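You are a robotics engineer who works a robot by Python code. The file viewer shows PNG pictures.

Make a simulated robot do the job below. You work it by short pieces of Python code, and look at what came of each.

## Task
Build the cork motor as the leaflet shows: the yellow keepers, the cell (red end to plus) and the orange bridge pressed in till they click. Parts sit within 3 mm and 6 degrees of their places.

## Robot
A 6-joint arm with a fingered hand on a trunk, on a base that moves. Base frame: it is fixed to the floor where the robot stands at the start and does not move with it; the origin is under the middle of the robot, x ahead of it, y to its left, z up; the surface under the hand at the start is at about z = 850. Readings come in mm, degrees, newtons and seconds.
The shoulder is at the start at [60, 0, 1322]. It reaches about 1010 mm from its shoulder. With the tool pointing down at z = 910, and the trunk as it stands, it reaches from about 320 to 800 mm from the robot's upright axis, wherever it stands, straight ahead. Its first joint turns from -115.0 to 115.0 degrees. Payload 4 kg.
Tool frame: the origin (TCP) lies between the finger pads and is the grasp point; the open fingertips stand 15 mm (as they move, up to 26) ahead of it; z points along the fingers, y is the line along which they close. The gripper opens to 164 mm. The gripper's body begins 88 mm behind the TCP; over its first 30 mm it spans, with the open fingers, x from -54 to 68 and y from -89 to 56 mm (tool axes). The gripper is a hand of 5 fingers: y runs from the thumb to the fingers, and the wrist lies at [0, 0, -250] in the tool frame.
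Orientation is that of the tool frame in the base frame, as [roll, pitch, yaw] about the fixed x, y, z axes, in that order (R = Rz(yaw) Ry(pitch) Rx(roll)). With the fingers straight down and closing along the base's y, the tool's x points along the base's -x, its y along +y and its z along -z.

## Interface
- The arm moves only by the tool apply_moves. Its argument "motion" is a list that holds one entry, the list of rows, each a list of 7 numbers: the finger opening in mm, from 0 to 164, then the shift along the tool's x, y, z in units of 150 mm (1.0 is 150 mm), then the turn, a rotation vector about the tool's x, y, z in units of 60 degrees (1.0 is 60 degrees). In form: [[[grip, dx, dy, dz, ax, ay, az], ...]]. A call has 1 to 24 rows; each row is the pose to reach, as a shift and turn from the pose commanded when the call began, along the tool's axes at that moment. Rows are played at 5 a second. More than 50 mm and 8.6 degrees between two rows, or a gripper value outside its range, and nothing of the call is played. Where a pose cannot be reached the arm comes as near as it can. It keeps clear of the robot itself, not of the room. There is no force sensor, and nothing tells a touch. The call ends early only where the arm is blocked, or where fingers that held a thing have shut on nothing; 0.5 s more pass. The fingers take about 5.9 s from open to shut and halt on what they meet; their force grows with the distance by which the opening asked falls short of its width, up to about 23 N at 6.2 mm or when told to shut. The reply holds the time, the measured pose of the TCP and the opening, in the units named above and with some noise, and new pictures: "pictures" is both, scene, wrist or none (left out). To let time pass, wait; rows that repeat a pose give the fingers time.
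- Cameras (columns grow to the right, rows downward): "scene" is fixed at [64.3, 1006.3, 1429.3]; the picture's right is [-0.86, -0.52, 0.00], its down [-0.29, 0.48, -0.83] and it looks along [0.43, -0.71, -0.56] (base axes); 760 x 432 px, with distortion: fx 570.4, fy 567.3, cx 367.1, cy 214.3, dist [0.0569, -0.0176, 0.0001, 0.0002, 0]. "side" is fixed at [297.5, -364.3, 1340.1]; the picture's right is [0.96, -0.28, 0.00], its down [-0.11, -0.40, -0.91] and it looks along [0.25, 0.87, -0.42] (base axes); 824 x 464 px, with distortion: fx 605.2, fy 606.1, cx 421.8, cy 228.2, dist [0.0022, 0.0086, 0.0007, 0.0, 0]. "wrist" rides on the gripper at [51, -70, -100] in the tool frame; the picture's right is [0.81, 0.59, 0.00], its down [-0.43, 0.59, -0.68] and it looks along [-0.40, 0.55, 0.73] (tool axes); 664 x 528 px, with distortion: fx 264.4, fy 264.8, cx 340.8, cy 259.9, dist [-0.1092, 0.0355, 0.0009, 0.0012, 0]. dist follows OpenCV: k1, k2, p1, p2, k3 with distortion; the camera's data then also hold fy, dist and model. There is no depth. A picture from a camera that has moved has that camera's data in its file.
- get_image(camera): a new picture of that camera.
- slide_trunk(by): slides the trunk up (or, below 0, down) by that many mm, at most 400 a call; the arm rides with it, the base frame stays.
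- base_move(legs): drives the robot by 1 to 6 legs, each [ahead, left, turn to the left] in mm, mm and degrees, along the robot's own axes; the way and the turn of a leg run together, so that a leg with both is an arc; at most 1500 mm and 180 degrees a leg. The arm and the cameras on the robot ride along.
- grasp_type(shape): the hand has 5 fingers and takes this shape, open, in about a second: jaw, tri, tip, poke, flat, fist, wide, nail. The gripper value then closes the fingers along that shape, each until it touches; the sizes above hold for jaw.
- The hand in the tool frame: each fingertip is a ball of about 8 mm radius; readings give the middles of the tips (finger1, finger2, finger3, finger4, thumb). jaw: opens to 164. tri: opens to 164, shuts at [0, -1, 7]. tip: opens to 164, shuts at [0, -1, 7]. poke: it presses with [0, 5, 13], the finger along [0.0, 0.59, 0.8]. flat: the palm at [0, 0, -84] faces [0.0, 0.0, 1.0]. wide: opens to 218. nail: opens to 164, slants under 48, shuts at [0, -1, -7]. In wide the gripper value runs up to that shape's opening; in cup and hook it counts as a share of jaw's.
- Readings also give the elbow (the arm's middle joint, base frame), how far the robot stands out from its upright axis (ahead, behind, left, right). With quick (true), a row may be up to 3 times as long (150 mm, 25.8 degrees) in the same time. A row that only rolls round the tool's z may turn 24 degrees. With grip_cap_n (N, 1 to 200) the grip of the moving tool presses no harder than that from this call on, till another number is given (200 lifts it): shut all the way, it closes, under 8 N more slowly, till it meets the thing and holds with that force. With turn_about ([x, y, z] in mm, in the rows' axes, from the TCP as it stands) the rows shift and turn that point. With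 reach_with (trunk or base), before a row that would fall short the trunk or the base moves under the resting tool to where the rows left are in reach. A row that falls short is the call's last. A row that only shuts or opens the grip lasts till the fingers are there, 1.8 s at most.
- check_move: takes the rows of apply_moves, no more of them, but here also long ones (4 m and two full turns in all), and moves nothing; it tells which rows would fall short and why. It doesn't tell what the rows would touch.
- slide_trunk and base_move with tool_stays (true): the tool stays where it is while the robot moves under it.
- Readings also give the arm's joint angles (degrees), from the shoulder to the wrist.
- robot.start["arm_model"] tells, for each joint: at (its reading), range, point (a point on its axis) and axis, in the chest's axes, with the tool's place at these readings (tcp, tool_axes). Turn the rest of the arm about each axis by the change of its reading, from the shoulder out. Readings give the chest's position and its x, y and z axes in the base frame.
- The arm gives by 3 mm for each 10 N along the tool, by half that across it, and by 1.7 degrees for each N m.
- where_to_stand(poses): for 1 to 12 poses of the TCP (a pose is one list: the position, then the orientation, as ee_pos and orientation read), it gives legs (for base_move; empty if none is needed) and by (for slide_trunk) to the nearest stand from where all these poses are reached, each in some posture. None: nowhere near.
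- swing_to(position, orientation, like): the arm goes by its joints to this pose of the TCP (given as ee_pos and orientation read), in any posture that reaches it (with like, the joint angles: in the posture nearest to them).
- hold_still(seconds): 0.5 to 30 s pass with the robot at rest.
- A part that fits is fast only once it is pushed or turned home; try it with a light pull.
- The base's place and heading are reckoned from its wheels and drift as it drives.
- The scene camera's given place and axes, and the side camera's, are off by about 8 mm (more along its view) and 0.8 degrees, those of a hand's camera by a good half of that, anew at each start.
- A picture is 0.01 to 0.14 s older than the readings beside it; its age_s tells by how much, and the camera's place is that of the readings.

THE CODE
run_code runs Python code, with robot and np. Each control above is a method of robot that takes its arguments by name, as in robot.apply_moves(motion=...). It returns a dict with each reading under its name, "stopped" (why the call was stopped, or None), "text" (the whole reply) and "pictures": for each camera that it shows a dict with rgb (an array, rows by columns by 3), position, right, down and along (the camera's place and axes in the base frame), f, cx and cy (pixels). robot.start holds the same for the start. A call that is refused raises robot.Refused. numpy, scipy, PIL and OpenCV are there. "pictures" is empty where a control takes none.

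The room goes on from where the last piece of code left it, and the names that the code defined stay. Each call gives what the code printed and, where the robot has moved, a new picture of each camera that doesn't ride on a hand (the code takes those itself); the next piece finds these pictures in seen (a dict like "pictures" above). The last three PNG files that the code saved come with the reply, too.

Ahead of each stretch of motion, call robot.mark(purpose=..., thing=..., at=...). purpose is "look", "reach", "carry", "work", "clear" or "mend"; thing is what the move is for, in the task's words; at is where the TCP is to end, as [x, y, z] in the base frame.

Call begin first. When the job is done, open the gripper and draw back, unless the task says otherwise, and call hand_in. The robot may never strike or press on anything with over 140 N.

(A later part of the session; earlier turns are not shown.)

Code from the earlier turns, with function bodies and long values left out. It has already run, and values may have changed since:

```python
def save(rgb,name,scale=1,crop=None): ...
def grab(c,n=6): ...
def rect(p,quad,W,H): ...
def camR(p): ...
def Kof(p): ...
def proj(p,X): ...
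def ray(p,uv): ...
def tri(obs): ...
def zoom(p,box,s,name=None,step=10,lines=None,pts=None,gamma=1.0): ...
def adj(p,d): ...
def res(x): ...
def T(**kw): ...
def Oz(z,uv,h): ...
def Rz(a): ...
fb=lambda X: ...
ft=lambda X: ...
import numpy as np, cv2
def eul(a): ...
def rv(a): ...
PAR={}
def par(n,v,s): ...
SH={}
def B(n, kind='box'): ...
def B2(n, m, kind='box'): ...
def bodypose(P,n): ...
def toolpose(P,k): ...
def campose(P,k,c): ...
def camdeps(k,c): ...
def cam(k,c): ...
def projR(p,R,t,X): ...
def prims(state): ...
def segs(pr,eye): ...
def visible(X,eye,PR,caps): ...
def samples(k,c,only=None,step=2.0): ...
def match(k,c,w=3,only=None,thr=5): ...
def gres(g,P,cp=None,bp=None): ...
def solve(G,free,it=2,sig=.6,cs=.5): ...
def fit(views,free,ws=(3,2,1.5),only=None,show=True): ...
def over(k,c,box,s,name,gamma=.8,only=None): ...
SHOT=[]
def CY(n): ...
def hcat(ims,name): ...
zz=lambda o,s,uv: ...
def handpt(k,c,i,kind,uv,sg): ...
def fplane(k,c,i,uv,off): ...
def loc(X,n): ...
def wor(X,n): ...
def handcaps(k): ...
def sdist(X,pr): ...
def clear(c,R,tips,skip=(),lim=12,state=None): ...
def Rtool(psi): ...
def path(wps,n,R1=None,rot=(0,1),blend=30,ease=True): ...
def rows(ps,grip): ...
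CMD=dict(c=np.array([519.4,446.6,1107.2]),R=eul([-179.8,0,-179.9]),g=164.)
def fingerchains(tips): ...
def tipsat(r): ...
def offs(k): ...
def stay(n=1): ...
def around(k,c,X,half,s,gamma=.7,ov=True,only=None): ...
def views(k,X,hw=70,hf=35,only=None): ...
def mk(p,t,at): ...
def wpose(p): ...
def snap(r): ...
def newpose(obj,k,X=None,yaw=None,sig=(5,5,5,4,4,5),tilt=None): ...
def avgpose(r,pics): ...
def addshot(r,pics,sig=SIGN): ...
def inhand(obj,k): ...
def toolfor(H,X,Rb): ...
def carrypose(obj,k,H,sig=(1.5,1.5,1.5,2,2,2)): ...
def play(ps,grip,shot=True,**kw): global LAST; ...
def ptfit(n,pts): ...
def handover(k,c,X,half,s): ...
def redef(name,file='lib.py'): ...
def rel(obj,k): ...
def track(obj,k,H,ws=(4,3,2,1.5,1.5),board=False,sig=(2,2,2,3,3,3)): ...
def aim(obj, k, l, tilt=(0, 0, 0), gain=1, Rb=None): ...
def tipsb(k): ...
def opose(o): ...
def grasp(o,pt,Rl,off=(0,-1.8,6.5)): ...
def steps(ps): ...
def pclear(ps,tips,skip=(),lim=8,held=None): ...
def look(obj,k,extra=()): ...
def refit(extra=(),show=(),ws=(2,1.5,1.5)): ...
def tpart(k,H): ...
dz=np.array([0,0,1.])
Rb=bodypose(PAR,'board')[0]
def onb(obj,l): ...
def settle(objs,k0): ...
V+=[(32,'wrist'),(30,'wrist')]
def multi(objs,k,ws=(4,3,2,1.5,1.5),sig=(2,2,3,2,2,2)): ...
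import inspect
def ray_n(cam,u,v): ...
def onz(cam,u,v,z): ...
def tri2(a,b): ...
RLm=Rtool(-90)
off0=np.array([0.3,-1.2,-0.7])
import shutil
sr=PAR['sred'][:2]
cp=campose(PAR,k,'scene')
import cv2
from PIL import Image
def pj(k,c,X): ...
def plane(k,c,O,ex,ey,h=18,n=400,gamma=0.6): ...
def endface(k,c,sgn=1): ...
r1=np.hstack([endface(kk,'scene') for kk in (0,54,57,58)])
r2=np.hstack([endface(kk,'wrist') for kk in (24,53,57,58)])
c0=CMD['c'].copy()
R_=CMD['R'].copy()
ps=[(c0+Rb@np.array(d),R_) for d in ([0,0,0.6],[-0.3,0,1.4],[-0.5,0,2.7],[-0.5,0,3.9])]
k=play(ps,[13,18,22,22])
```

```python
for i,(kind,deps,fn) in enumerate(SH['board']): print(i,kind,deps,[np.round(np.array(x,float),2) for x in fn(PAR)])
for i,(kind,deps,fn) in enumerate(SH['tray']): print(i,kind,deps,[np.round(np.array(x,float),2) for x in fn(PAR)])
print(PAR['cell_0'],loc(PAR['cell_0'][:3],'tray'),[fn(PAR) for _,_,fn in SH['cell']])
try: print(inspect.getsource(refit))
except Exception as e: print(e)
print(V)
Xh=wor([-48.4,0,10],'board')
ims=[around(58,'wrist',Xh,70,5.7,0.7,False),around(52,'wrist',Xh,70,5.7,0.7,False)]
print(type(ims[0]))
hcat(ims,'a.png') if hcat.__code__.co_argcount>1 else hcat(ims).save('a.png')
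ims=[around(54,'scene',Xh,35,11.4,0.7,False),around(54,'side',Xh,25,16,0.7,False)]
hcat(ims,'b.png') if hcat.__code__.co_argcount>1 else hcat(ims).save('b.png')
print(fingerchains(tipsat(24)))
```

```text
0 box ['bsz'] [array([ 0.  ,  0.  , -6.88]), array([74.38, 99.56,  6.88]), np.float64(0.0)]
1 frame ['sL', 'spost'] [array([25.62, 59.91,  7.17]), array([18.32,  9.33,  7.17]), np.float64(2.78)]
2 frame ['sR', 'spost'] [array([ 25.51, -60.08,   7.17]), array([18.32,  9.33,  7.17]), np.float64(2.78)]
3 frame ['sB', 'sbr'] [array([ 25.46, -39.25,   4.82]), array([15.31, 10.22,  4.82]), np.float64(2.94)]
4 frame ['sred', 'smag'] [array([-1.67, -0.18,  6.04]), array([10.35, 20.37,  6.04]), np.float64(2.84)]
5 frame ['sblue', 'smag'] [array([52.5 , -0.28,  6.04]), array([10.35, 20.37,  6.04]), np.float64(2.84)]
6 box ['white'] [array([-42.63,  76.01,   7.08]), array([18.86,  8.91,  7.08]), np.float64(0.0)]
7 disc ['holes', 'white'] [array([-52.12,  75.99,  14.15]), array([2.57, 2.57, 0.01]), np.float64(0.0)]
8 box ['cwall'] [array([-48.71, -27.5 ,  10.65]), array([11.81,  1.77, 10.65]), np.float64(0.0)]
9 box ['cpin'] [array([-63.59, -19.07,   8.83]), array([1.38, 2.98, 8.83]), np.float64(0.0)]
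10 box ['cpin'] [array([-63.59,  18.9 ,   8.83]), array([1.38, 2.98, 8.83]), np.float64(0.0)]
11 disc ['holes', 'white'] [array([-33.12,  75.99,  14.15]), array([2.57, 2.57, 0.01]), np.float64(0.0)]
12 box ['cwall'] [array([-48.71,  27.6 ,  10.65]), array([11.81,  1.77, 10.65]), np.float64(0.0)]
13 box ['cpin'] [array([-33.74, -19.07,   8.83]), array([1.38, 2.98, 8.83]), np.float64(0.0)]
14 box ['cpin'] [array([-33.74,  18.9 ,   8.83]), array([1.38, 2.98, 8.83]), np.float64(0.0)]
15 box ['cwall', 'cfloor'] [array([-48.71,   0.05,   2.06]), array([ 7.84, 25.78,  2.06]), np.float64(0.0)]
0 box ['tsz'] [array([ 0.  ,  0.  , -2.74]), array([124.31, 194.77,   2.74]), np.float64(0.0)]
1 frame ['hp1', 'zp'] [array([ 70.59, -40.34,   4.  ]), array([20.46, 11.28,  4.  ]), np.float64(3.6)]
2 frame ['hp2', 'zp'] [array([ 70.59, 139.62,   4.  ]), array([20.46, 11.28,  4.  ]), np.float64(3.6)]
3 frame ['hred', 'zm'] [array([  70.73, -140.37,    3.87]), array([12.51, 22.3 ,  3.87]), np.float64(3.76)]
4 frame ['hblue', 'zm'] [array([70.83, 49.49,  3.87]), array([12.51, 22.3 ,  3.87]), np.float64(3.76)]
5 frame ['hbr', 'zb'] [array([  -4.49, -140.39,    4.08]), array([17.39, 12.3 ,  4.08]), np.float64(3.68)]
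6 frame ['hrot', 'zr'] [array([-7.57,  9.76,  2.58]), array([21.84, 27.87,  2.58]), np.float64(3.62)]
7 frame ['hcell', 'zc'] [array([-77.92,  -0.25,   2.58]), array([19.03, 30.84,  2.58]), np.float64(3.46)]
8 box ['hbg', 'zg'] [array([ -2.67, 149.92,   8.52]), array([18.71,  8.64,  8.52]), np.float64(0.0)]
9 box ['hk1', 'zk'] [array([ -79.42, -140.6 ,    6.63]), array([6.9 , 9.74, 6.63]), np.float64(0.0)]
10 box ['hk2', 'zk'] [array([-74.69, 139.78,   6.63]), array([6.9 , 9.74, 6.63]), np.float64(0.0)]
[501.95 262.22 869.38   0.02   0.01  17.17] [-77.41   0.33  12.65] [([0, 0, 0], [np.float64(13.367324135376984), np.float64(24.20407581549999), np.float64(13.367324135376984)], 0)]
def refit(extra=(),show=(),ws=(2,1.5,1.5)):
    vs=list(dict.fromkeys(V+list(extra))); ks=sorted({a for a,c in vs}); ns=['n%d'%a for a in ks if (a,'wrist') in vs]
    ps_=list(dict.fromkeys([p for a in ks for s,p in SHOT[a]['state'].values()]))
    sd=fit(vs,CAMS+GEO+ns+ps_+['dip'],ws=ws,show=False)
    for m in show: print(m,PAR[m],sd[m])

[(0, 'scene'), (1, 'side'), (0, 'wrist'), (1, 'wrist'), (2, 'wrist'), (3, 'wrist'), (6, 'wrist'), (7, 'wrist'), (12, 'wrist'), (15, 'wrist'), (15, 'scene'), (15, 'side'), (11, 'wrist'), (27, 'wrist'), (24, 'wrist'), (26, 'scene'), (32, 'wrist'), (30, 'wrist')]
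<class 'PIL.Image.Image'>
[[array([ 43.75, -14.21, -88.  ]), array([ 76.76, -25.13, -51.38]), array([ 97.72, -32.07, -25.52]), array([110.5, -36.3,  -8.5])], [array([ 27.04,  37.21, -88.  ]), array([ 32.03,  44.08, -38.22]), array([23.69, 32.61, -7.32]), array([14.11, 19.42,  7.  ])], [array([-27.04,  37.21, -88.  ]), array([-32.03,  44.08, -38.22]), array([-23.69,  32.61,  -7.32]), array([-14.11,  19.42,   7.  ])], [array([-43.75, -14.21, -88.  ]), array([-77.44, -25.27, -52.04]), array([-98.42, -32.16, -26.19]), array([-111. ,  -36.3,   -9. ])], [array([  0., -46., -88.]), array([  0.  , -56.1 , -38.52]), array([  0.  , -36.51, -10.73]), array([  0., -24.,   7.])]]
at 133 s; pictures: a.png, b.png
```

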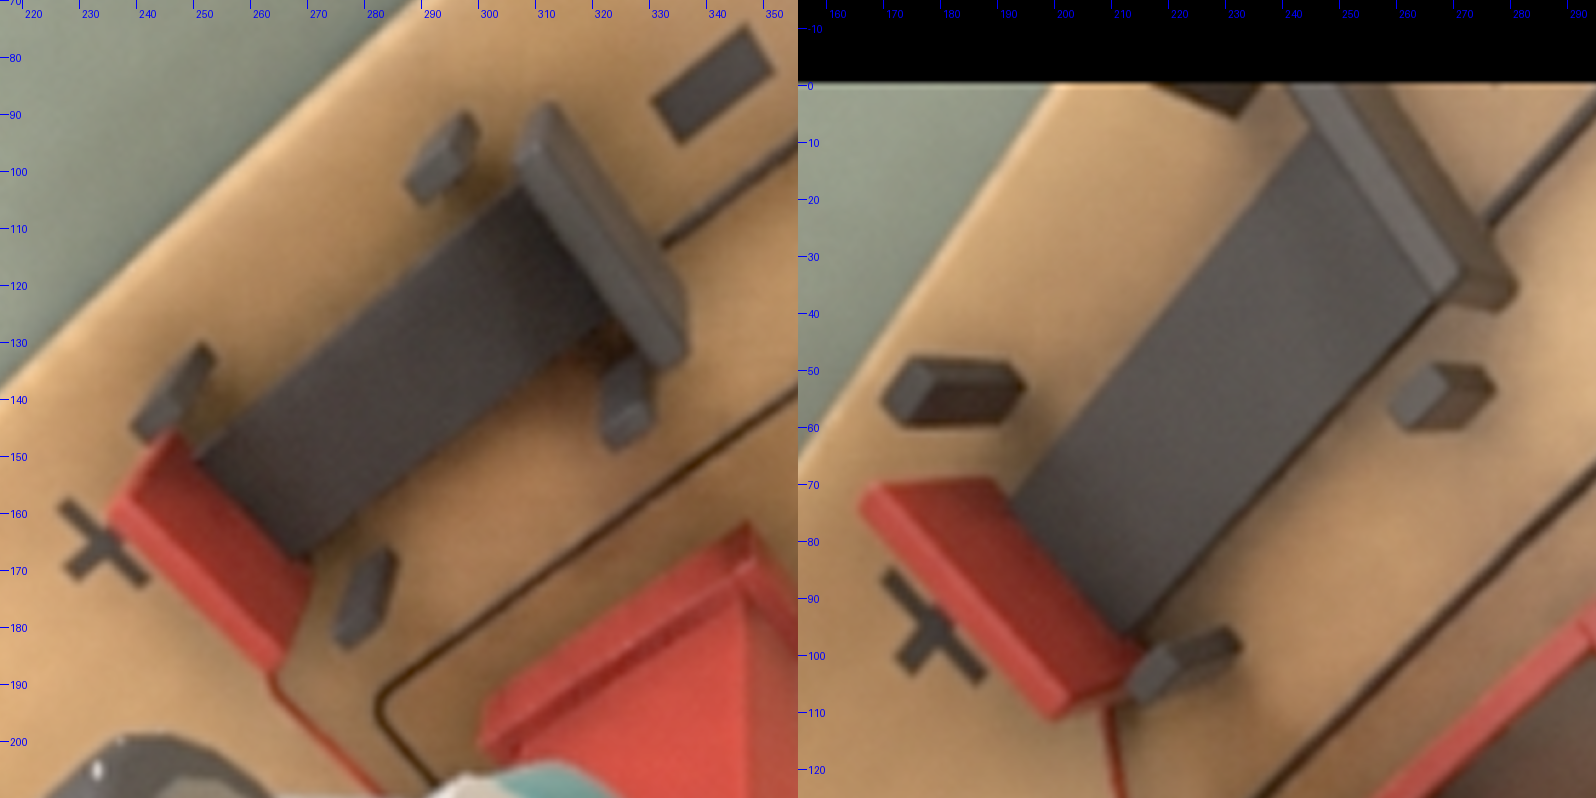

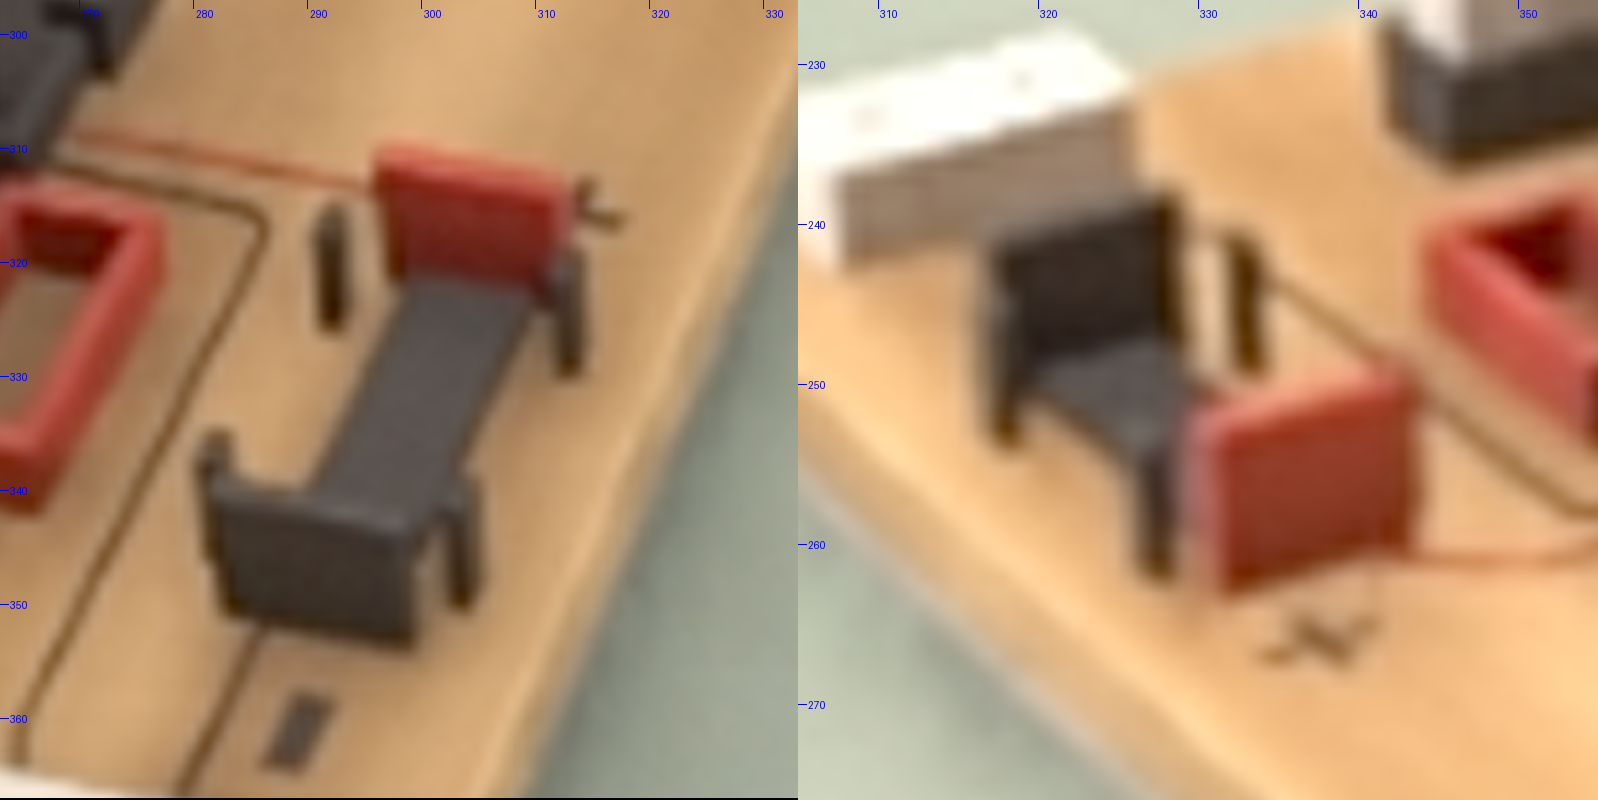

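```python
V+= [(50,'wrist'),(52,'wrist'),(56,'wrist'),(57,'wrist'),(54,'scene'),(54,'side'),(47,'wrist')]
refit(show=('cwall','cpin','cfloor','white','holes','board','cell_0'))
Rb=bodypose(PAR,'board')[0]
def T_(r,idle=(88,-29,5)):
    t=tipsat(r); t[0]=idle; t[3]=np.array(idle)*[-1,1,1]; t[[1,2,4],2]=6.3; return t
Xc=wor([PAR['cpin'][0],PAR['cwall'][1],17.0],'board')
for al,de in ((10,3),(15,3),(17,3),(20,3),(17,4),(20,2)):
    Rt=Rb@rv([0,-al,0])@RLm; ct=Xc-Rt@np.array([0,-2.1,6.3+de])
    print(al,de,clear(ct,Rt,T_(22.6),('cell',),8),'| open',clear(ct,Rt,T_(28,(95,-31,2)),('cell',),6))
for al,de in ((0,3),(3,3),(5,4)):
    Rt=Rb@rv([0,-al,0])@RLm; ct=PAR['cell_0'][:3]-Rt@np.array([0,-2.1,6.3+de])
    print('tray',al,de,clear(ct,Rt,T_(22.6),('cell',),8))
```

```text
cwall [-48.7   -0.03  27.57  23.52   3.57  21.24] [0.05 0.05 0.03 0.08 0.04 0.09]
cpin [-48.65  -0.19  14.96  19.03   2.75   5.93  17.7 ] [0.05 0.05 0.03 0.04 0.05 0.07 0.1 ]
cfloor [15.72  4.19] [0.05 0.07]
white [-42.6   75.96  37.66  17.78  14.17] [0.06 0.07 0.07 0.04 0.06]
holes [-42.59  75.96   9.49   2.59] [0.06 0.07 0.04 0.02]
board [466.89 595.73 866.73   0.02  -0.05  16.7 ] [0.18 0.18 0.24 0.02 0.02 0.05]
cell_0 [501.82 262.21 869.36   0.01   0.    17.15] [0.24 0.23 0.25 0.12 0.29 0.09]
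10 3 [((1, 'board', 14), -1.1), ((2, 'board', 13), -0.9), ((2, 'red', 0), 2.5), ((1, 'red', 0), 2.6), ((1, 'board', 12), 6.7), ((2, 'board', 8), 6.7), ((0, 'board', 6), 6.8)] | open [((1, 'board', 14), 1.8), ((2, 'board', 13), 1.8), ((1, 'red', 0), 2.0), ((2, 'red', 0), 2.2)]
15 3 [((1, 'board', 14), 0.1), ((2, 'board', 13), 0.2), ((2, 'red', 0), 4.1), ((1, 'red', 0), 4.5), ((0, 'board', 0), 6.0), ((3, 'board', 0), 6.0), ((4, 'board', 0), 6.4), ((0, 'board', 6), 6.5), ((1, 'board', 12), 6.8), ((2, 'board', 8), 6.8)] | open [((1, 'board', 14), 2.8), ((2, 'board', 13), 2.8), ((1, 'red', 0), 3.2), ((2, 'red', 0), 3.3), ((4, 'board', 0), 5.0)]
17 3 [((1, 'board', 14), 0.6), ((2, 'board', 13), 0.7), ((2, 'red', 0), 4.9), ((0, 'board', 0), 5.1), ((3, 'board', 0), 5.1), ((1, 'red', 0), 5.2), ((4, 'board', 0), 5.7), ((0, 'board', 6), 6.3), ((1, 'board', 12), 6.8), ((2, 'board', 8), 6.8), ((4, 'board', 15), 7.7)] | open [((1, 'board', 14), 3.2), ((2, 'board', 13), 3.2), ((1, 'red', 0), 3.8), ((2, 'red', 0), 3.8), ((4, 'board', 0), 4.1)]
20 3 [((1, 'board', 14), 1.4), ((2, 'board', 13), 1.5), ((0, 'board', 0), 3.7), ((3, 'board', 0), 3.7), ((4, 'board', 0), 4.6), ((0, 'board', 6), 6.1), ((2, 'red', 0), 6.1), ((1, 'red', 0), 6.5), ((1, 'board', 12), 6.9), ((2, 'board', 8), 6.9), ((4, 'board', 15), 6.9)] | open [((4, 'board', 0), 2.8), ((1, 'board', 14), 3.9), ((2, 'board', 13), 3.9), ((1, 'red', 0), 4.8), ((2, 'red', 0), 4.8)]
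17 4 [((1, 'board', 14), 1.5), ((2, 'board', 13), 1.6), ((2, 'red', 0), 5.1), ((1, 'red', 0), 5.5), ((0, 'board', 0), 6.1), ((3, 'board', 0), 6.1), ((0, 'board', 6), 6.6), ((4, 'board', 0), 6.6), ((1, 'board', 12), 7.0), ((2, 'board', 8), 7.0)] | open [((1, 'board', 14), 3.9), ((2, 'board', 13), 3.9), ((1, 'red', 0), 4.0), ((2, 'red', 0), 4.0), ((4, 'board', 0), 5.1)]
20 2 [((1, 'board', 14), 0.6), ((2, 'board', 13), 0.7), ((0, 'board', 0), 2.7), ((3, 'board', 0), 2.7), ((4, 'board', 0), 3.7), ((0, 'board', 6), 5.8), ((2, 'red', 0), 5.8), ((4, 'board', 15), 6.1), ((1, 'red', 0), 6.2), ((1, 'board', 12), 6.7), ((2, 'board', 8), 6.7)] | open [((4, 'board', 0), 1.8), ((1, 'board', 14), 3.3), ((2, 'board', 13), 3.3), ((2, 'red', 0), 4.5), ((1, 'red', 0), 4.6), ((0, 'board', 0), 5.3), ((3, 'board', 0), 5.3)]
tray 0 3 [((4, 'tray', 7), 2.3), ((1, 'tray', 7), 2.5), ((2, 'tray', 7), 2.5), ((2, 'tray', 0), 7.4), ((4, 'tray', 0), 7.4), ((1, 'tray', 0), 7.5)]
tray 3 3 [((4, 'tray', 7), 1.3), ((1, 'tray', 7), 3.5), ((2, 'tray', 7), 3.5), ((4, 'tray', 0), 6.3), ((3, 'tray', 0), 7.2), ((0, 'tray', 0), 7.4)]
tray 5 4 [((4, 'tray', 7), 1.6), ((2, 'tray', 7), 5.1), ((1, 'tray', 7), 5.2), ((4, 'tray', 0), 6.6), ((3, 'tray', 0), 7.3), ((0, 'tray', 0), 7.4)]
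at 133 s; pictures: none, as the robot has not moved
```

```python
RLc=rv([0,-3,0])@RLm
g,Rg=grasp('cell',[0,0,0],RLc,off=(0,-2.1,6.3+3.5))
c0=CMD['c'].copy(); R_=CMD['R'].copy()
hov=g+dz*28-np.array([0.3,-1.3,-0.9])
first=c0+Rb@np.array([1.9,0,1.6])
CMD['c']=first.copy()
ps=path([first+dz*32,wor([-40,-200,100],'board'),hov+dz*26,hov],19,Rg,rot=(0.1,0.9),blend=[16,70,20])
CMD['c']=c0.copy()
ps=[(first,R_)]+ps
print(steps(ps)); print(pclear(ps,np.array(SHOT[k]['tips']),lim=12))
print(np.array([loc(p[0],'board') for p in ps]))
gr=[22]*3+list(np.linspace(26,41,5))+[41]*(len(ps)-8)
print(robot.check_move(motion=[rows(ps,gr)])['text'])
assert steps(ps)[0]<50
mk('reach','cell',g)
k=play(ps,gr)
ns=[newpose('red',k,wor([sr[0],sr[1],0],'board'),tilt=(0,0),yaw=16.7,sig=(1,1,3,2,2,2)),newpose('rotor',k,sig=(1,1,1,1,1,1))]
fit([(k,'scene'),(k,'side')],ns,ws=(3,2,1.5,1.5),only=['red','rotor'],show=False)
print('red',rel('red',k),'rotor',rel('rotor',k))
o,oR=look('cell',k)
views(k,wor([10,0,30],'board'),60,45)
shutil.copy('b.png','c.png')
views(k,PAR['cell_0'][:3],70,35)
```

```text
(np.float64(30.2), np.float64(0.1))
[((1, 'rotor', 0), (-0.2, 0)), ((2, 'rotor', 0), (1.2, 0)), ((2, 'red', 0), (2.1, 0)), ((1, 'red', 0), (2.4, 0)), ((4, 'red', 0), (2.5, 0))]
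[[  -1.17   -0.35   76.39]
 [  -1.17   -0.35   79.46]
 [  -1.16   -0.35   88.23]
 [  -1.54   -2.36  101.69]
 [  -4.6   -18.11  107.64]
 [  -8.77  -39.53  106.74]
 [ -13.51  -63.9   105.72]
 [ -18.7   -90.57  104.6 ]
 [ -24.21 -118.88  103.41]
 [ -29.88 -148.17  101.95]
 [ -35.41 -177.75   99.33]
 [ -40.66 -206.9    95.44]
 [ -45.49 -234.91   90.39]
 [ -49.83 -261.09   84.49]
 [ -53.66 -284.9    78.49]
 [ -57.03 -305.81   73.19]
 [ -59.6  -321.75   65.52]
 [ -60.55 -327.64   53.35]
 [ -60.64 -328.14   44.61]
 [ -60.65 -328.14   41.54]]
every row is in reach
fingertips at the last pose, as now bent (base frame): [[447.0, 342.0, 903.0], [515.0, 279.0, 902.0], [521.0, 257.0, 903.0], [502.0, 161.0, 904.0], [485.0, 257.0, 900.0]]
t 137.3 stopped None pos [503.6, 263.3, 907.9] meas-cmd [ 0.57 -0.68 -0.26] [0.16 0.15 0.25] open 40.5 tips [[16.5, 23.6, 6.3], [-17.1, 22.5, 7.4], [0.1, -27.4, 6.9]]
shot 60 rest [503.75 263.03 907.64] off [ 0.72 -0.95 -0.52] [0.18 0.18 0.24]
red [-0.89  0.17 -0.24  0.06 -0.26 -0.49] rotor [26.35  0.93 48.08  0.37  0.31 -0.28]
cell [501.83 262.23 869.38   0.03   0.01  17.1 ] [0.03 0.03 0.04 0.12 0.29 0.08] tool off [ 0.64 -1.79 -1.  ] [0.2  0.15 0.3 ] n [-0.08 -0.84 -0.48  0.02 -0.04  0.05]
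at 137 s; pictures: scene, side, c.png, a.png, b.png
```

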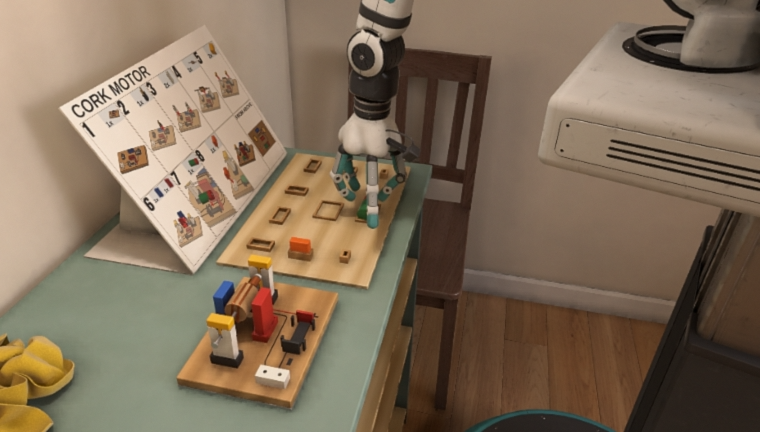

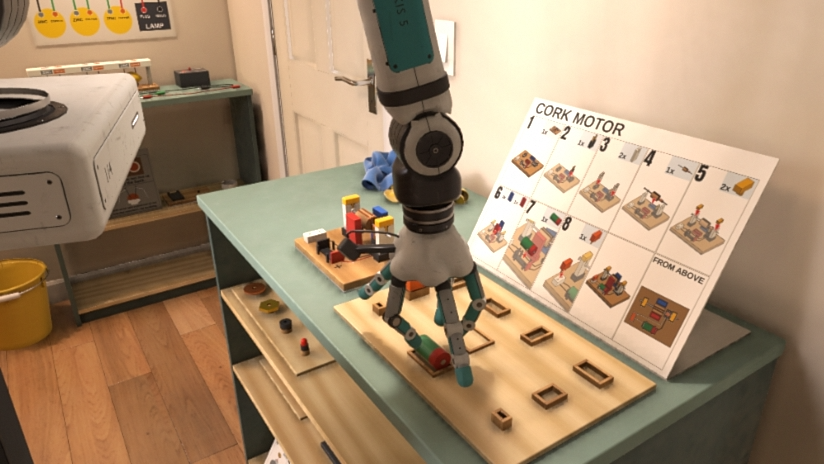

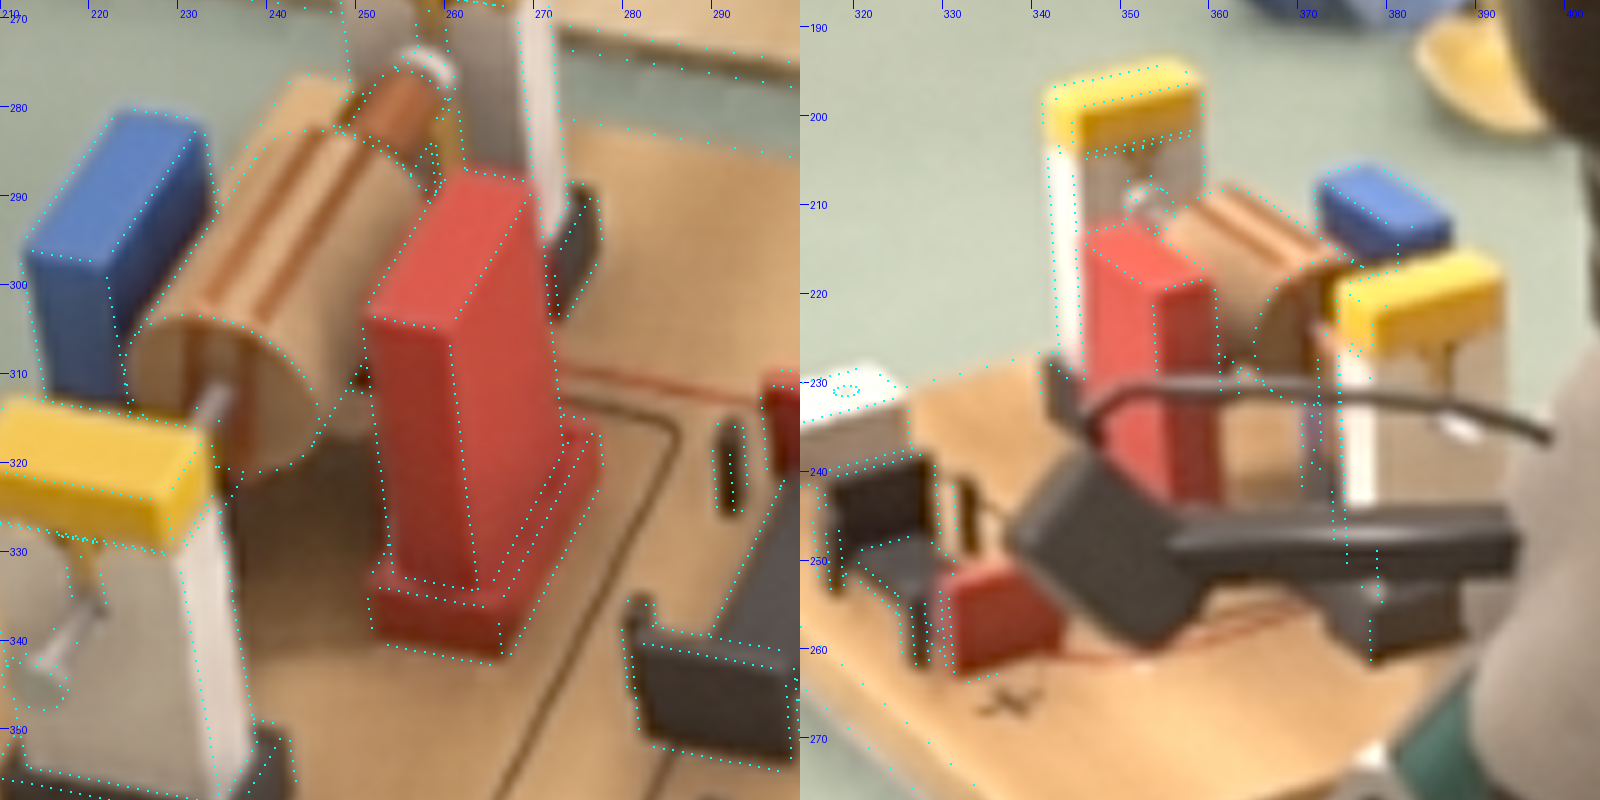

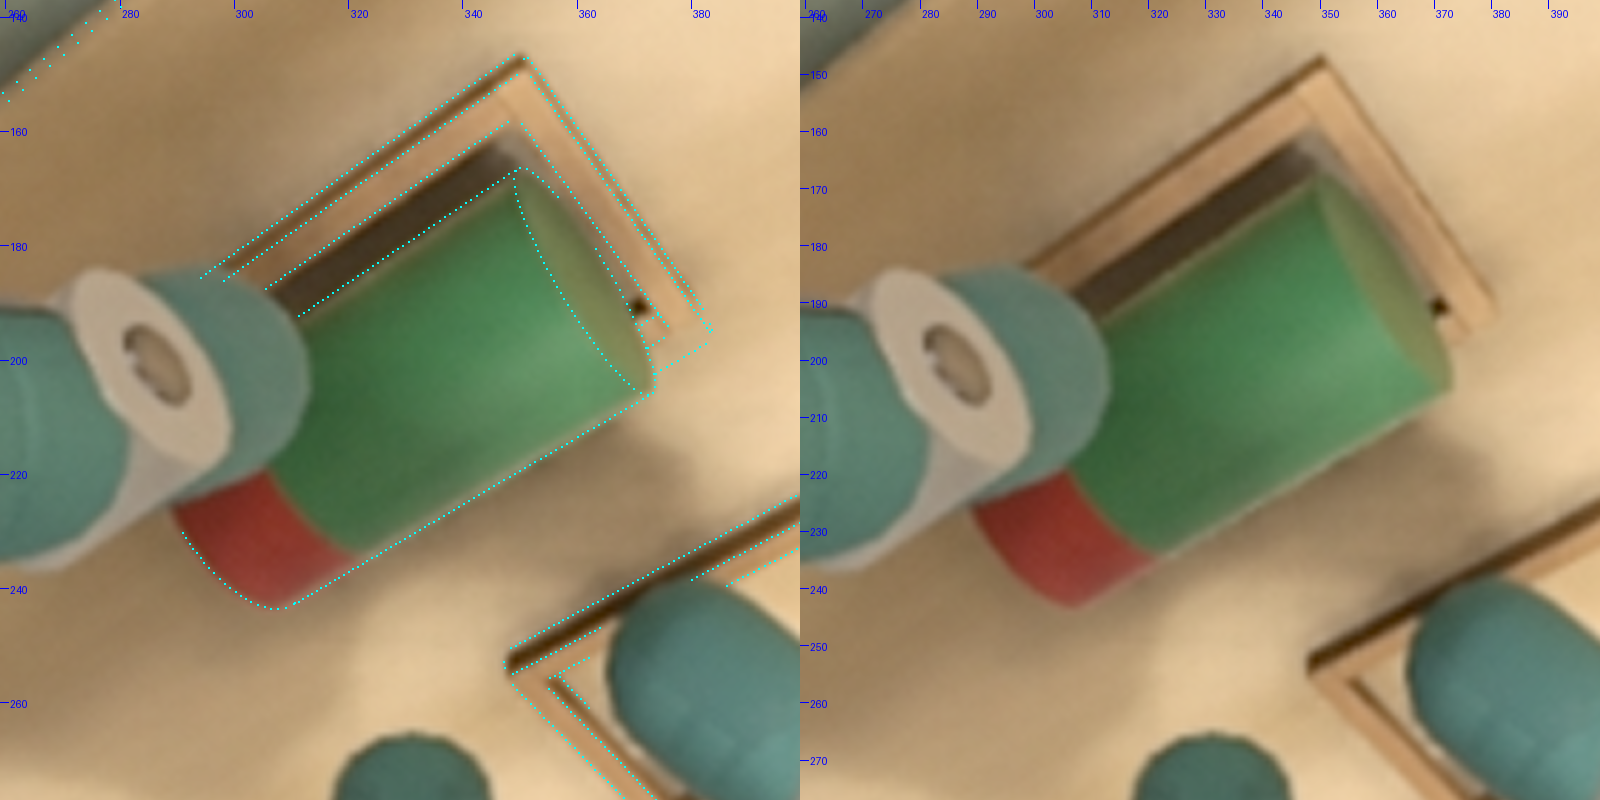

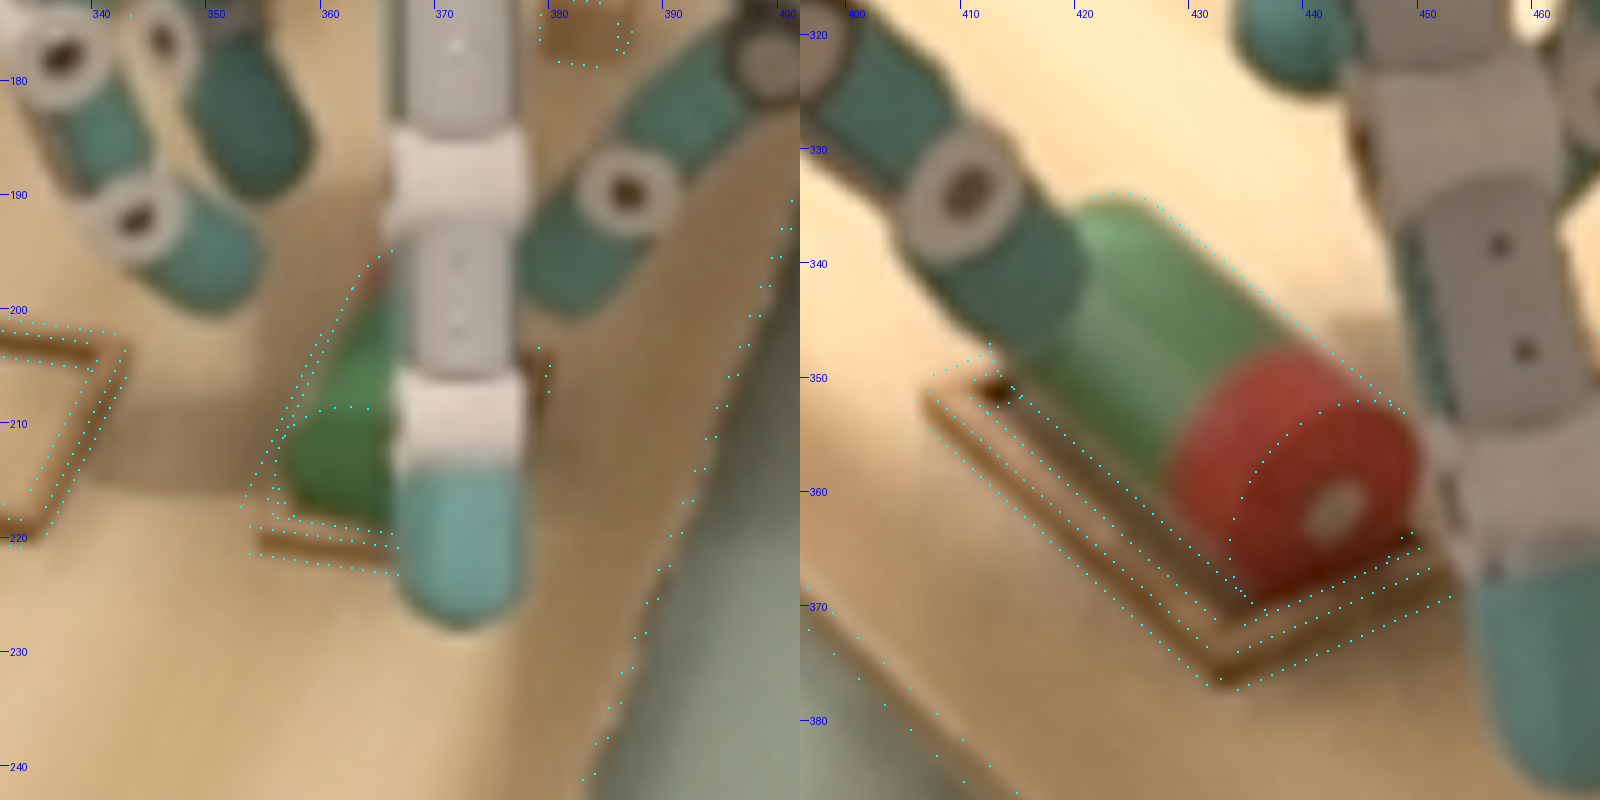

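```python
g,Rg=grasp('cell',[0,0,0],RLc,off=(0,-2.1,6.3+3.5))
gc=g-np.array([0.5,-1.6,-0.9]); Rc=oR.T@Rg
ps=path([gc+dz*12,gc],5,Rc,blend=[5])
print(steps(ps),pclear([(p[0]+o,p[1]) for p in ps],np.array(SHOT[k]['tips']),lim=8))
mk('reach','cell',gc)
play(ps,[41,41,41,41,38],shot=False)
k=play(stay(2),22,grip_cap_n=8)
H=track('cell',k,None,sig=(1.5,1,0.5,1,0.3,2))
print(tpart(k,H))
views(k,PAR['cell_0'][:3],70,35)
```

```text
(np.float64(8.3), np.float64(0.1)) [((4, 'tray', 7), (2.5, 4)), ((2, 'cell', 0), (3.2, 4)), ((4, 'cell', 0), (3.8, 4)), ((2, 'tray', 7), (4.4, 4)), ((1, 'cell', 0), (4.5, 4)), ((1, 'tray', 7), (5.9, 4)), ((4, 'tray', 0), (5.9, 4))]
t 138.7 stopped None pos [502.3, 262.8, 880.6] meas-cmd [-0.55 -1.49  0.42] [-0.15 -0.06  0.1 ] open 38.4 tips [[15.9, 22.0, 5.9], [-16.2, 21.8, 6.6], [0.0, -26.5, 7.6]]
t 140.2 stopped None pos [502.2, 262.7, 880.6] meas-cmd [-0.65 -1.59  0.42] [-0.15 -0.06  0.1 ] open 27.7 tips [[11.3, 16.9, 6.2], [-11.6, 16.4, 5.8], [-0.4, -20.0, 5.8]]
shot 61 rest [502.26 262.34 880.1 ] off [-0.59 -1.95 -0.08] [-0.13 -0.01  0.12]
(61, 'scene', 1133, 0.17) (61, 'side', 926, 0.17) (61, 'wrist', 922, 0.2) 
cell on board [ -62.39 -329.49    2.91    0.04    0.06   -0.06] sd [0.14 0.08 0.16 0.29 0.3  0.21] | tool off [-0.01 -2.57 -1.27] [-0.17  0.03  0.11] | in hand [ 0.83 -1.36  9.32] 
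[[ 18.02  10.59   3.99]
 [ 17.62 -12.31   4.53]
 [-18.79  -1.31   2.55]]
at 140 s; pictures: scene, side, a.png, b.png
```

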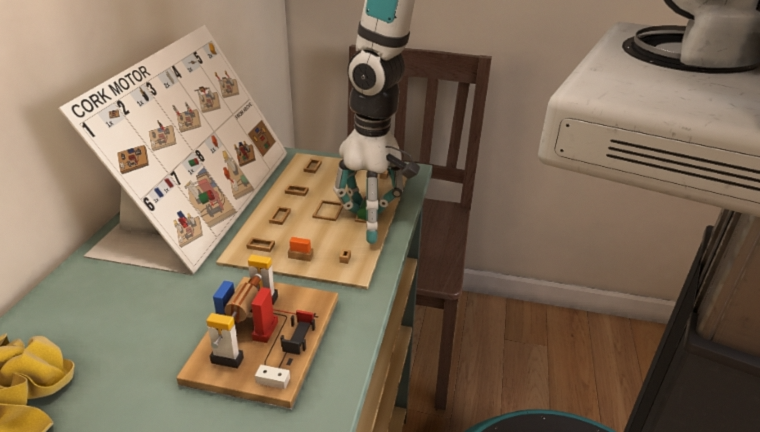

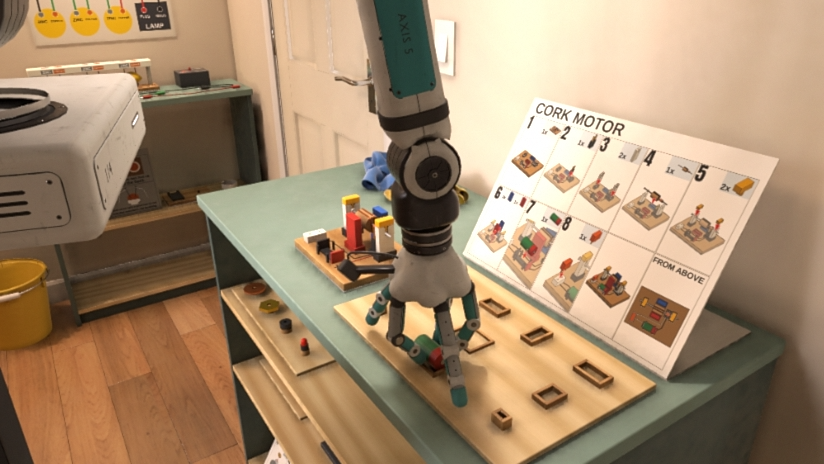

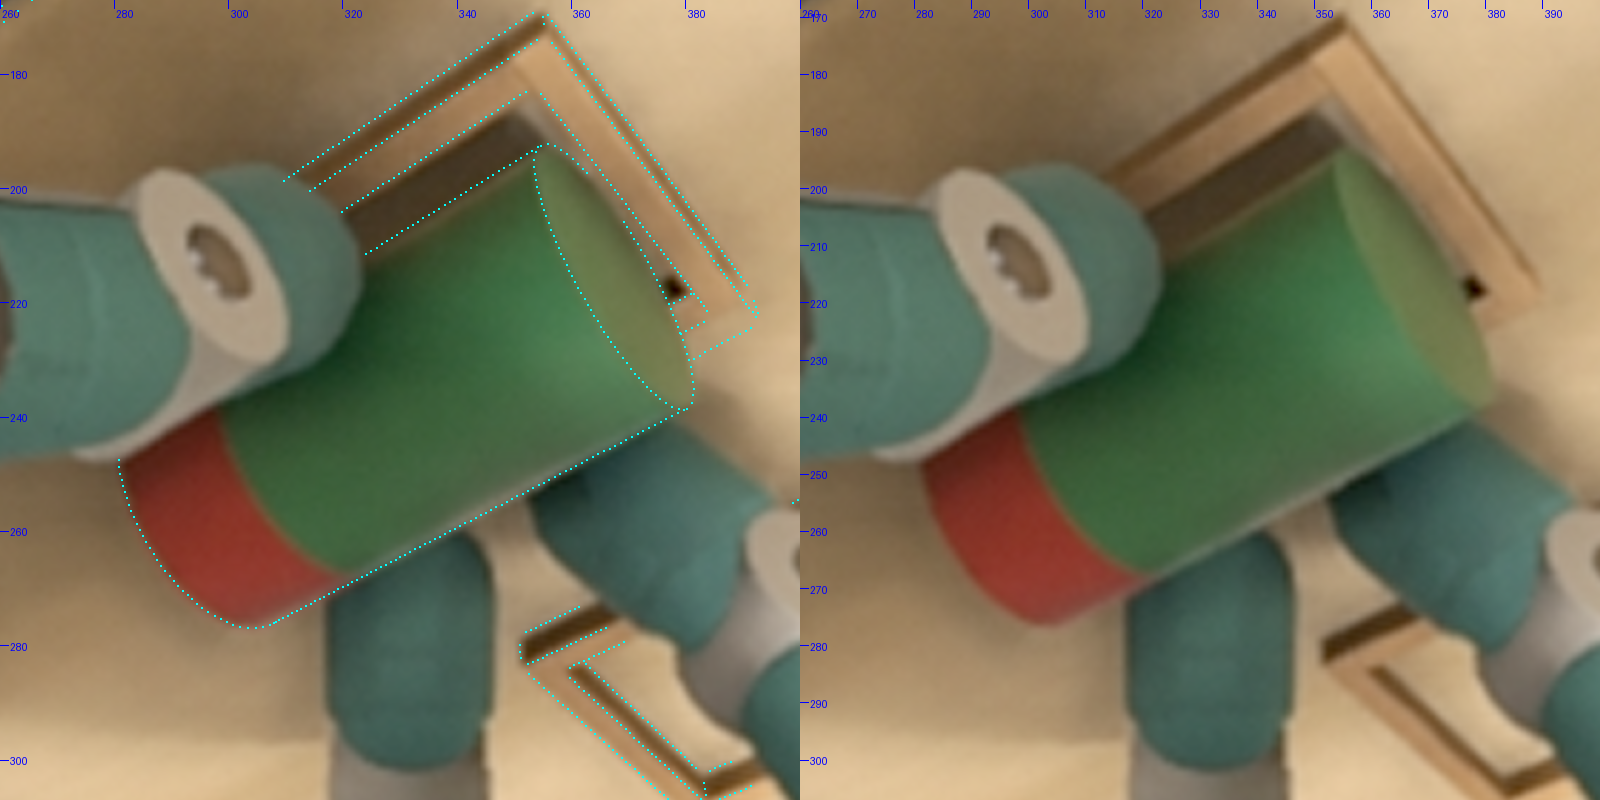

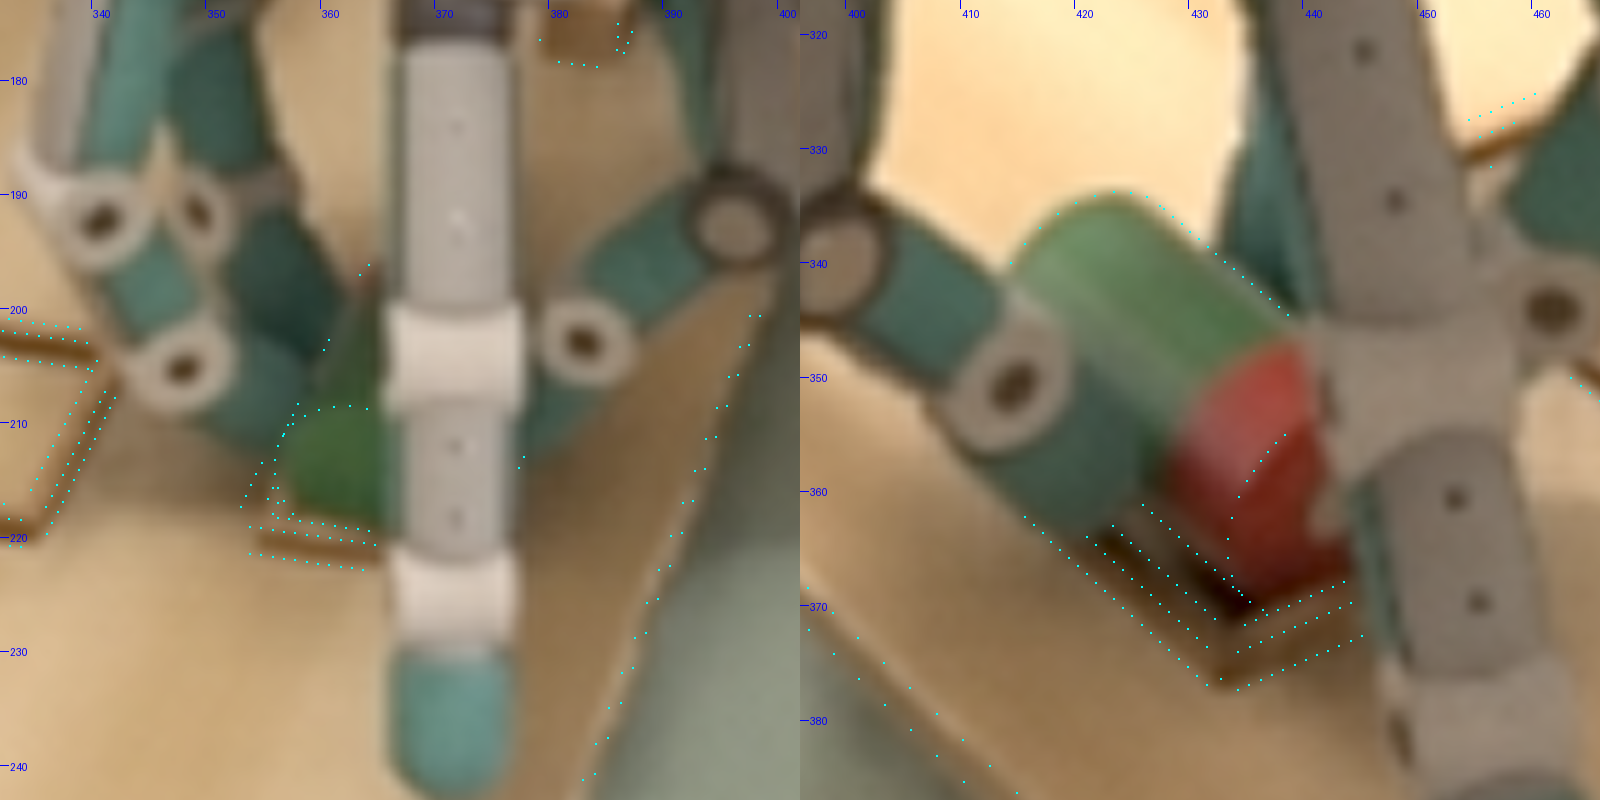

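```python
hc=np.array([-48.67,0.3])
Rm=Rb@rv([0,-15,0])
cH,RH=toolfor(H,wor([hc[0],hc[1],39],'board'),Rm); cH=cH-off0
c0=CMD['c'].copy(); R_=CMD['R'].copy()
mk('carry','cell',cH-dz*22)
k=play([(c0+dz*d,R_) for d in (3,8,14)],22)
H=track('cell',k,H,sig=(1.5,1.5,2,2,0.3,2))
print(tpart(k,H))
cH,RH=toolfor(H,wor([hc[0],hc[1],39],'board'),Rm); cH=cH-off0
ps=path([c0+dz*58,cH+Rb@np.array([-7,0,24]),cH],18,RH,rot=(0.15,0.7),blend=[30,18])
print(steps(ps)); print(pclear(ps,T_(21),skip=('cell',),lim=14,held=('cell',H)))
print(np.array([loc(p[0]+p[1]@H[1],'board') for p in ps]))
print(robot.check_move(motion=[rows(ps+[(cH-dz*28,RH)],22)])['text'])
```

```text
t 141.2 stopped None pos [502.1, 261.3, 893.9] meas-cmd [-0.75 -2.99 -0.28] [-0.15 -0.06  0.1 ] open 27.6 tips [[11.3, 16.9, 6.2], [-11.6, 16.4, 5.8], [-0.4, -20.0, 5.8]]
shot 62 rest [502.67 261.22 893.96] off [-0.18 -3.07 -0.21] [-0.17 -0.01  0.15]
(62, 'scene', 1155, 0.17) (62, 'side', 934, 0.17) (62, 'wrist', 967, 0.21) 
cell on board [ -62.68 -329.59   17.16    0.     -0.02    0.15] sd [0.16 0.09 0.17 0.27 0.3  0.22] | tool off [-0.04 -2.77 -1.11] [-0.15 -0.03  0.1 ] | in hand [ 0.91 -1.58  9.21] [-0.01 -0.01 -0.23]
[[ 18.29  10.43   3.9 ]
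 [ 17.79 -12.46   4.43]
 [-18.57  -1.31   2.46]]
(np.float64(31.5), np.float64(1.8))
[(('cell', 'board', 12), (6.2, 17)), (('cell', 'board', 8), (7.0, 17)), ((2, 'red', 0), (7.2, 17)), ((1, 'red', 0), (7.8, 17)), (('cell', 'board', 9), (11.7, 17)), (('cell', 'board', 10), (11.7, 17))]
[[ -61.84 -326.92   21.65]
 [ -61.83 -326.92   31.28]
 [ -61.78 -324.77   46.14]
 [ -61.46 -311.46   59.9 ]
 [ -60.9  -288.08   62.39]
 [ -60.31 -261.28   62.49]
 [ -59.68 -232.14   62.61]
 [ -59.04 -201.44   62.74]
 [ -58.39 -169.96   62.89]
 [ -57.75 -138.48   63.04]
 [ -57.11 -107.77   63.2 ]
 [ -56.56  -78.63   63.35]
 [ -56.22  -51.83   63.47]
 [ -55.95  -28.16   63.57]
 [ -55.39   -8.5    62.52]
 [ -52.25    0.93   52.15]
 [ -49.56    1.54   42.95]
 [ -48.61    1.54   39.7 ]]
would fall short: row 8 (row 8: the arm can't take that pose from this posture; short by 8.0 mm and 1.0 degrees; another posture of the arm reaches the last pose; with reach_with the robot looks for a place from which the rows are in reach)
fingertips at the last pose, as now bent (base frame): [[368.0, 658.0, 873.0], [432.0, 597.0, 887.0], [439.0, 574.0, 887.0], [419.0, 486.0, 874.0], [402.0, 575.0, 875.0]]
at 141 s; pictures: scene, side
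```

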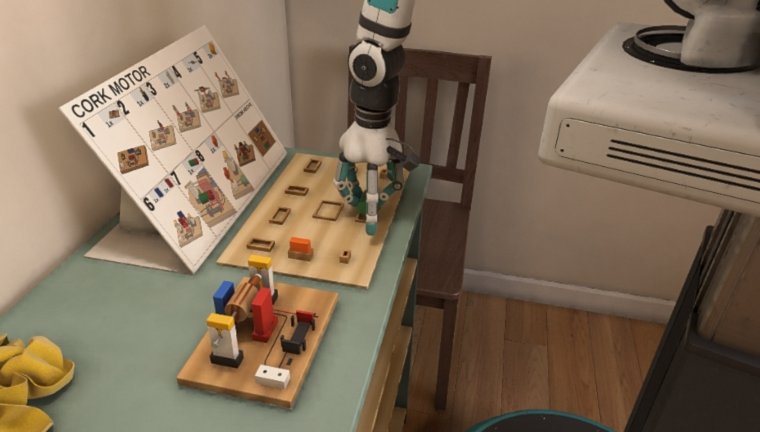

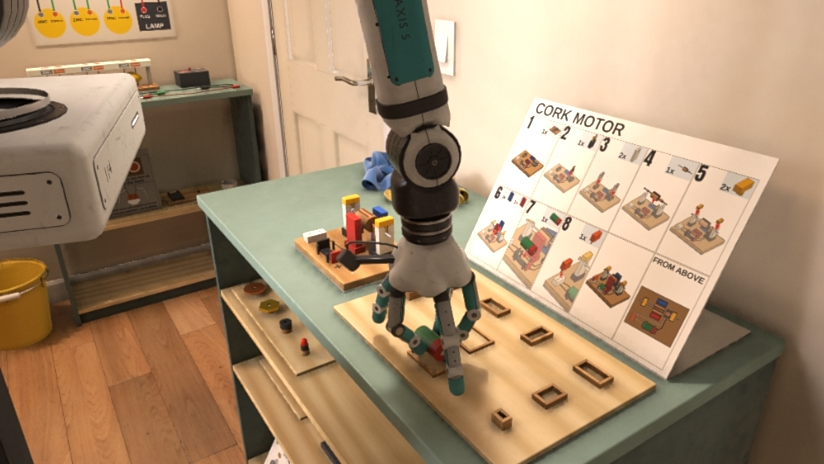

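```python
print(LAST['text'])
print({kk:v for kk,v in LAST.items() if kk not in('text','pictures')})
print(robot.start['arm_model'])
```

```text
t: 141.2
ee_pos: [502.1, 261.3, 893.9]
orientation: [176.9, 0.4, 106.9]
opening: 27.6
shape: tri
fingertips: [[89.5, -29.2, 5.6], [11.3, 16.9, 6.2], [-11.6, 16.4, 5.8], [-89.6, -29.7, 5.1], [-0.4, -20.0, 5.8]]
joint angles: [-3.4, 47.4, 0.0, 120.8, 2.6, 8.7, -16.0]
elbow: [367.8, 250.3, 1533.6]
joints allow a turn about the tool's z of: [190.0, -160.0]
trunk travel left (down, up): [-850.0, 140.0]
robot x, y, heading: [21.7, 235.6, 0.1]
stands out: [543.0, 316.0, 308.0, 308.0]
chest position: [24.2, 234.2, 1321.1]
chest axes: [[1.0, 0.001, -0.0015], [-0.001, 1.0, -0.0009], [0.0015, 0.0009, 1.0]]
{'stopped': None, 't': 141.2, 'ee_pos': [502.1, 261.3, 893.9], 'orientation': [176.9, 0.4, 106.9], 'opening': 27.6, 'shape': 'tri', 'fingertips': [[89.5, -29.2, 5.6], [11.3, 16.9, 6.2], [-11.6, 16.4, 5.8], [-89.6, -29.7, 5.1], [-0.4, -20.0, 5.8]], 'joint angles': [-3.4, 47.4, 0.0, 120.8, 2.6, 8.7, -16.0], 'elbow': [367.8, 250.3, 1533.6], "joints allow a turn about the tool's z of": [190.0, -160.0], 'trunk travel left (down, up)': [-850.0, 140.0], 'robot x, y, heading': [21.7, 235.6, 0.1], 'stands out': [543.0, 316.0, 308.0, 308.0], 'chest position': [24.2, 234.2, 1321.1], 'chest axes': [[1.0, 0.001, -0.0015], [-0.001, 1.0, -0.0009], [0.0015, 0.0009, 1.0]]}
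{'at': [-25.77, 24.2, 0.0, 112.73, 0.04, 43.03, -64.26], 'range': [[-112.0, 112.0], [-18.0, 155.0], [0.0, 0.0], [2.0, 147.0], [-164.0, 164.0], [-81.0, 81.0], [-172.0, 172.0]], 'point': [[58.5, -2.0, -99.6], [58.3, -2.2, 0.4], [97.3, 16.5, 97.0], [220.2, 75.7, 306.5], [325.4, 126.6, 238.8], [494.7, 208.5, 38.3], [494.8, 208.7, -31.7]], 'axis': [[0.0013, 0.0016, -1.0], [-0.4348, 0.9005, 0.0009], [0.0, 0.0, 0.0], [-0.4348, 0.9005, 0.0009], [0.6158, 0.2981, -0.7293], [-0.4344, 0.9007, 0.0014], [0.0015, 0.0023, -1.0]], 'slides': [False, False, False, False, False, False, False], 'tcp': [495.1, 209.1, -211.7], 'tool_axes': [[-1.0, -0.0001, -0.0015], [-0.0001, 1.0, 0.0023], [0.0015, 0.0023, -1.0]]}
at 141 s; pictures: none, as the robot has not moved
```

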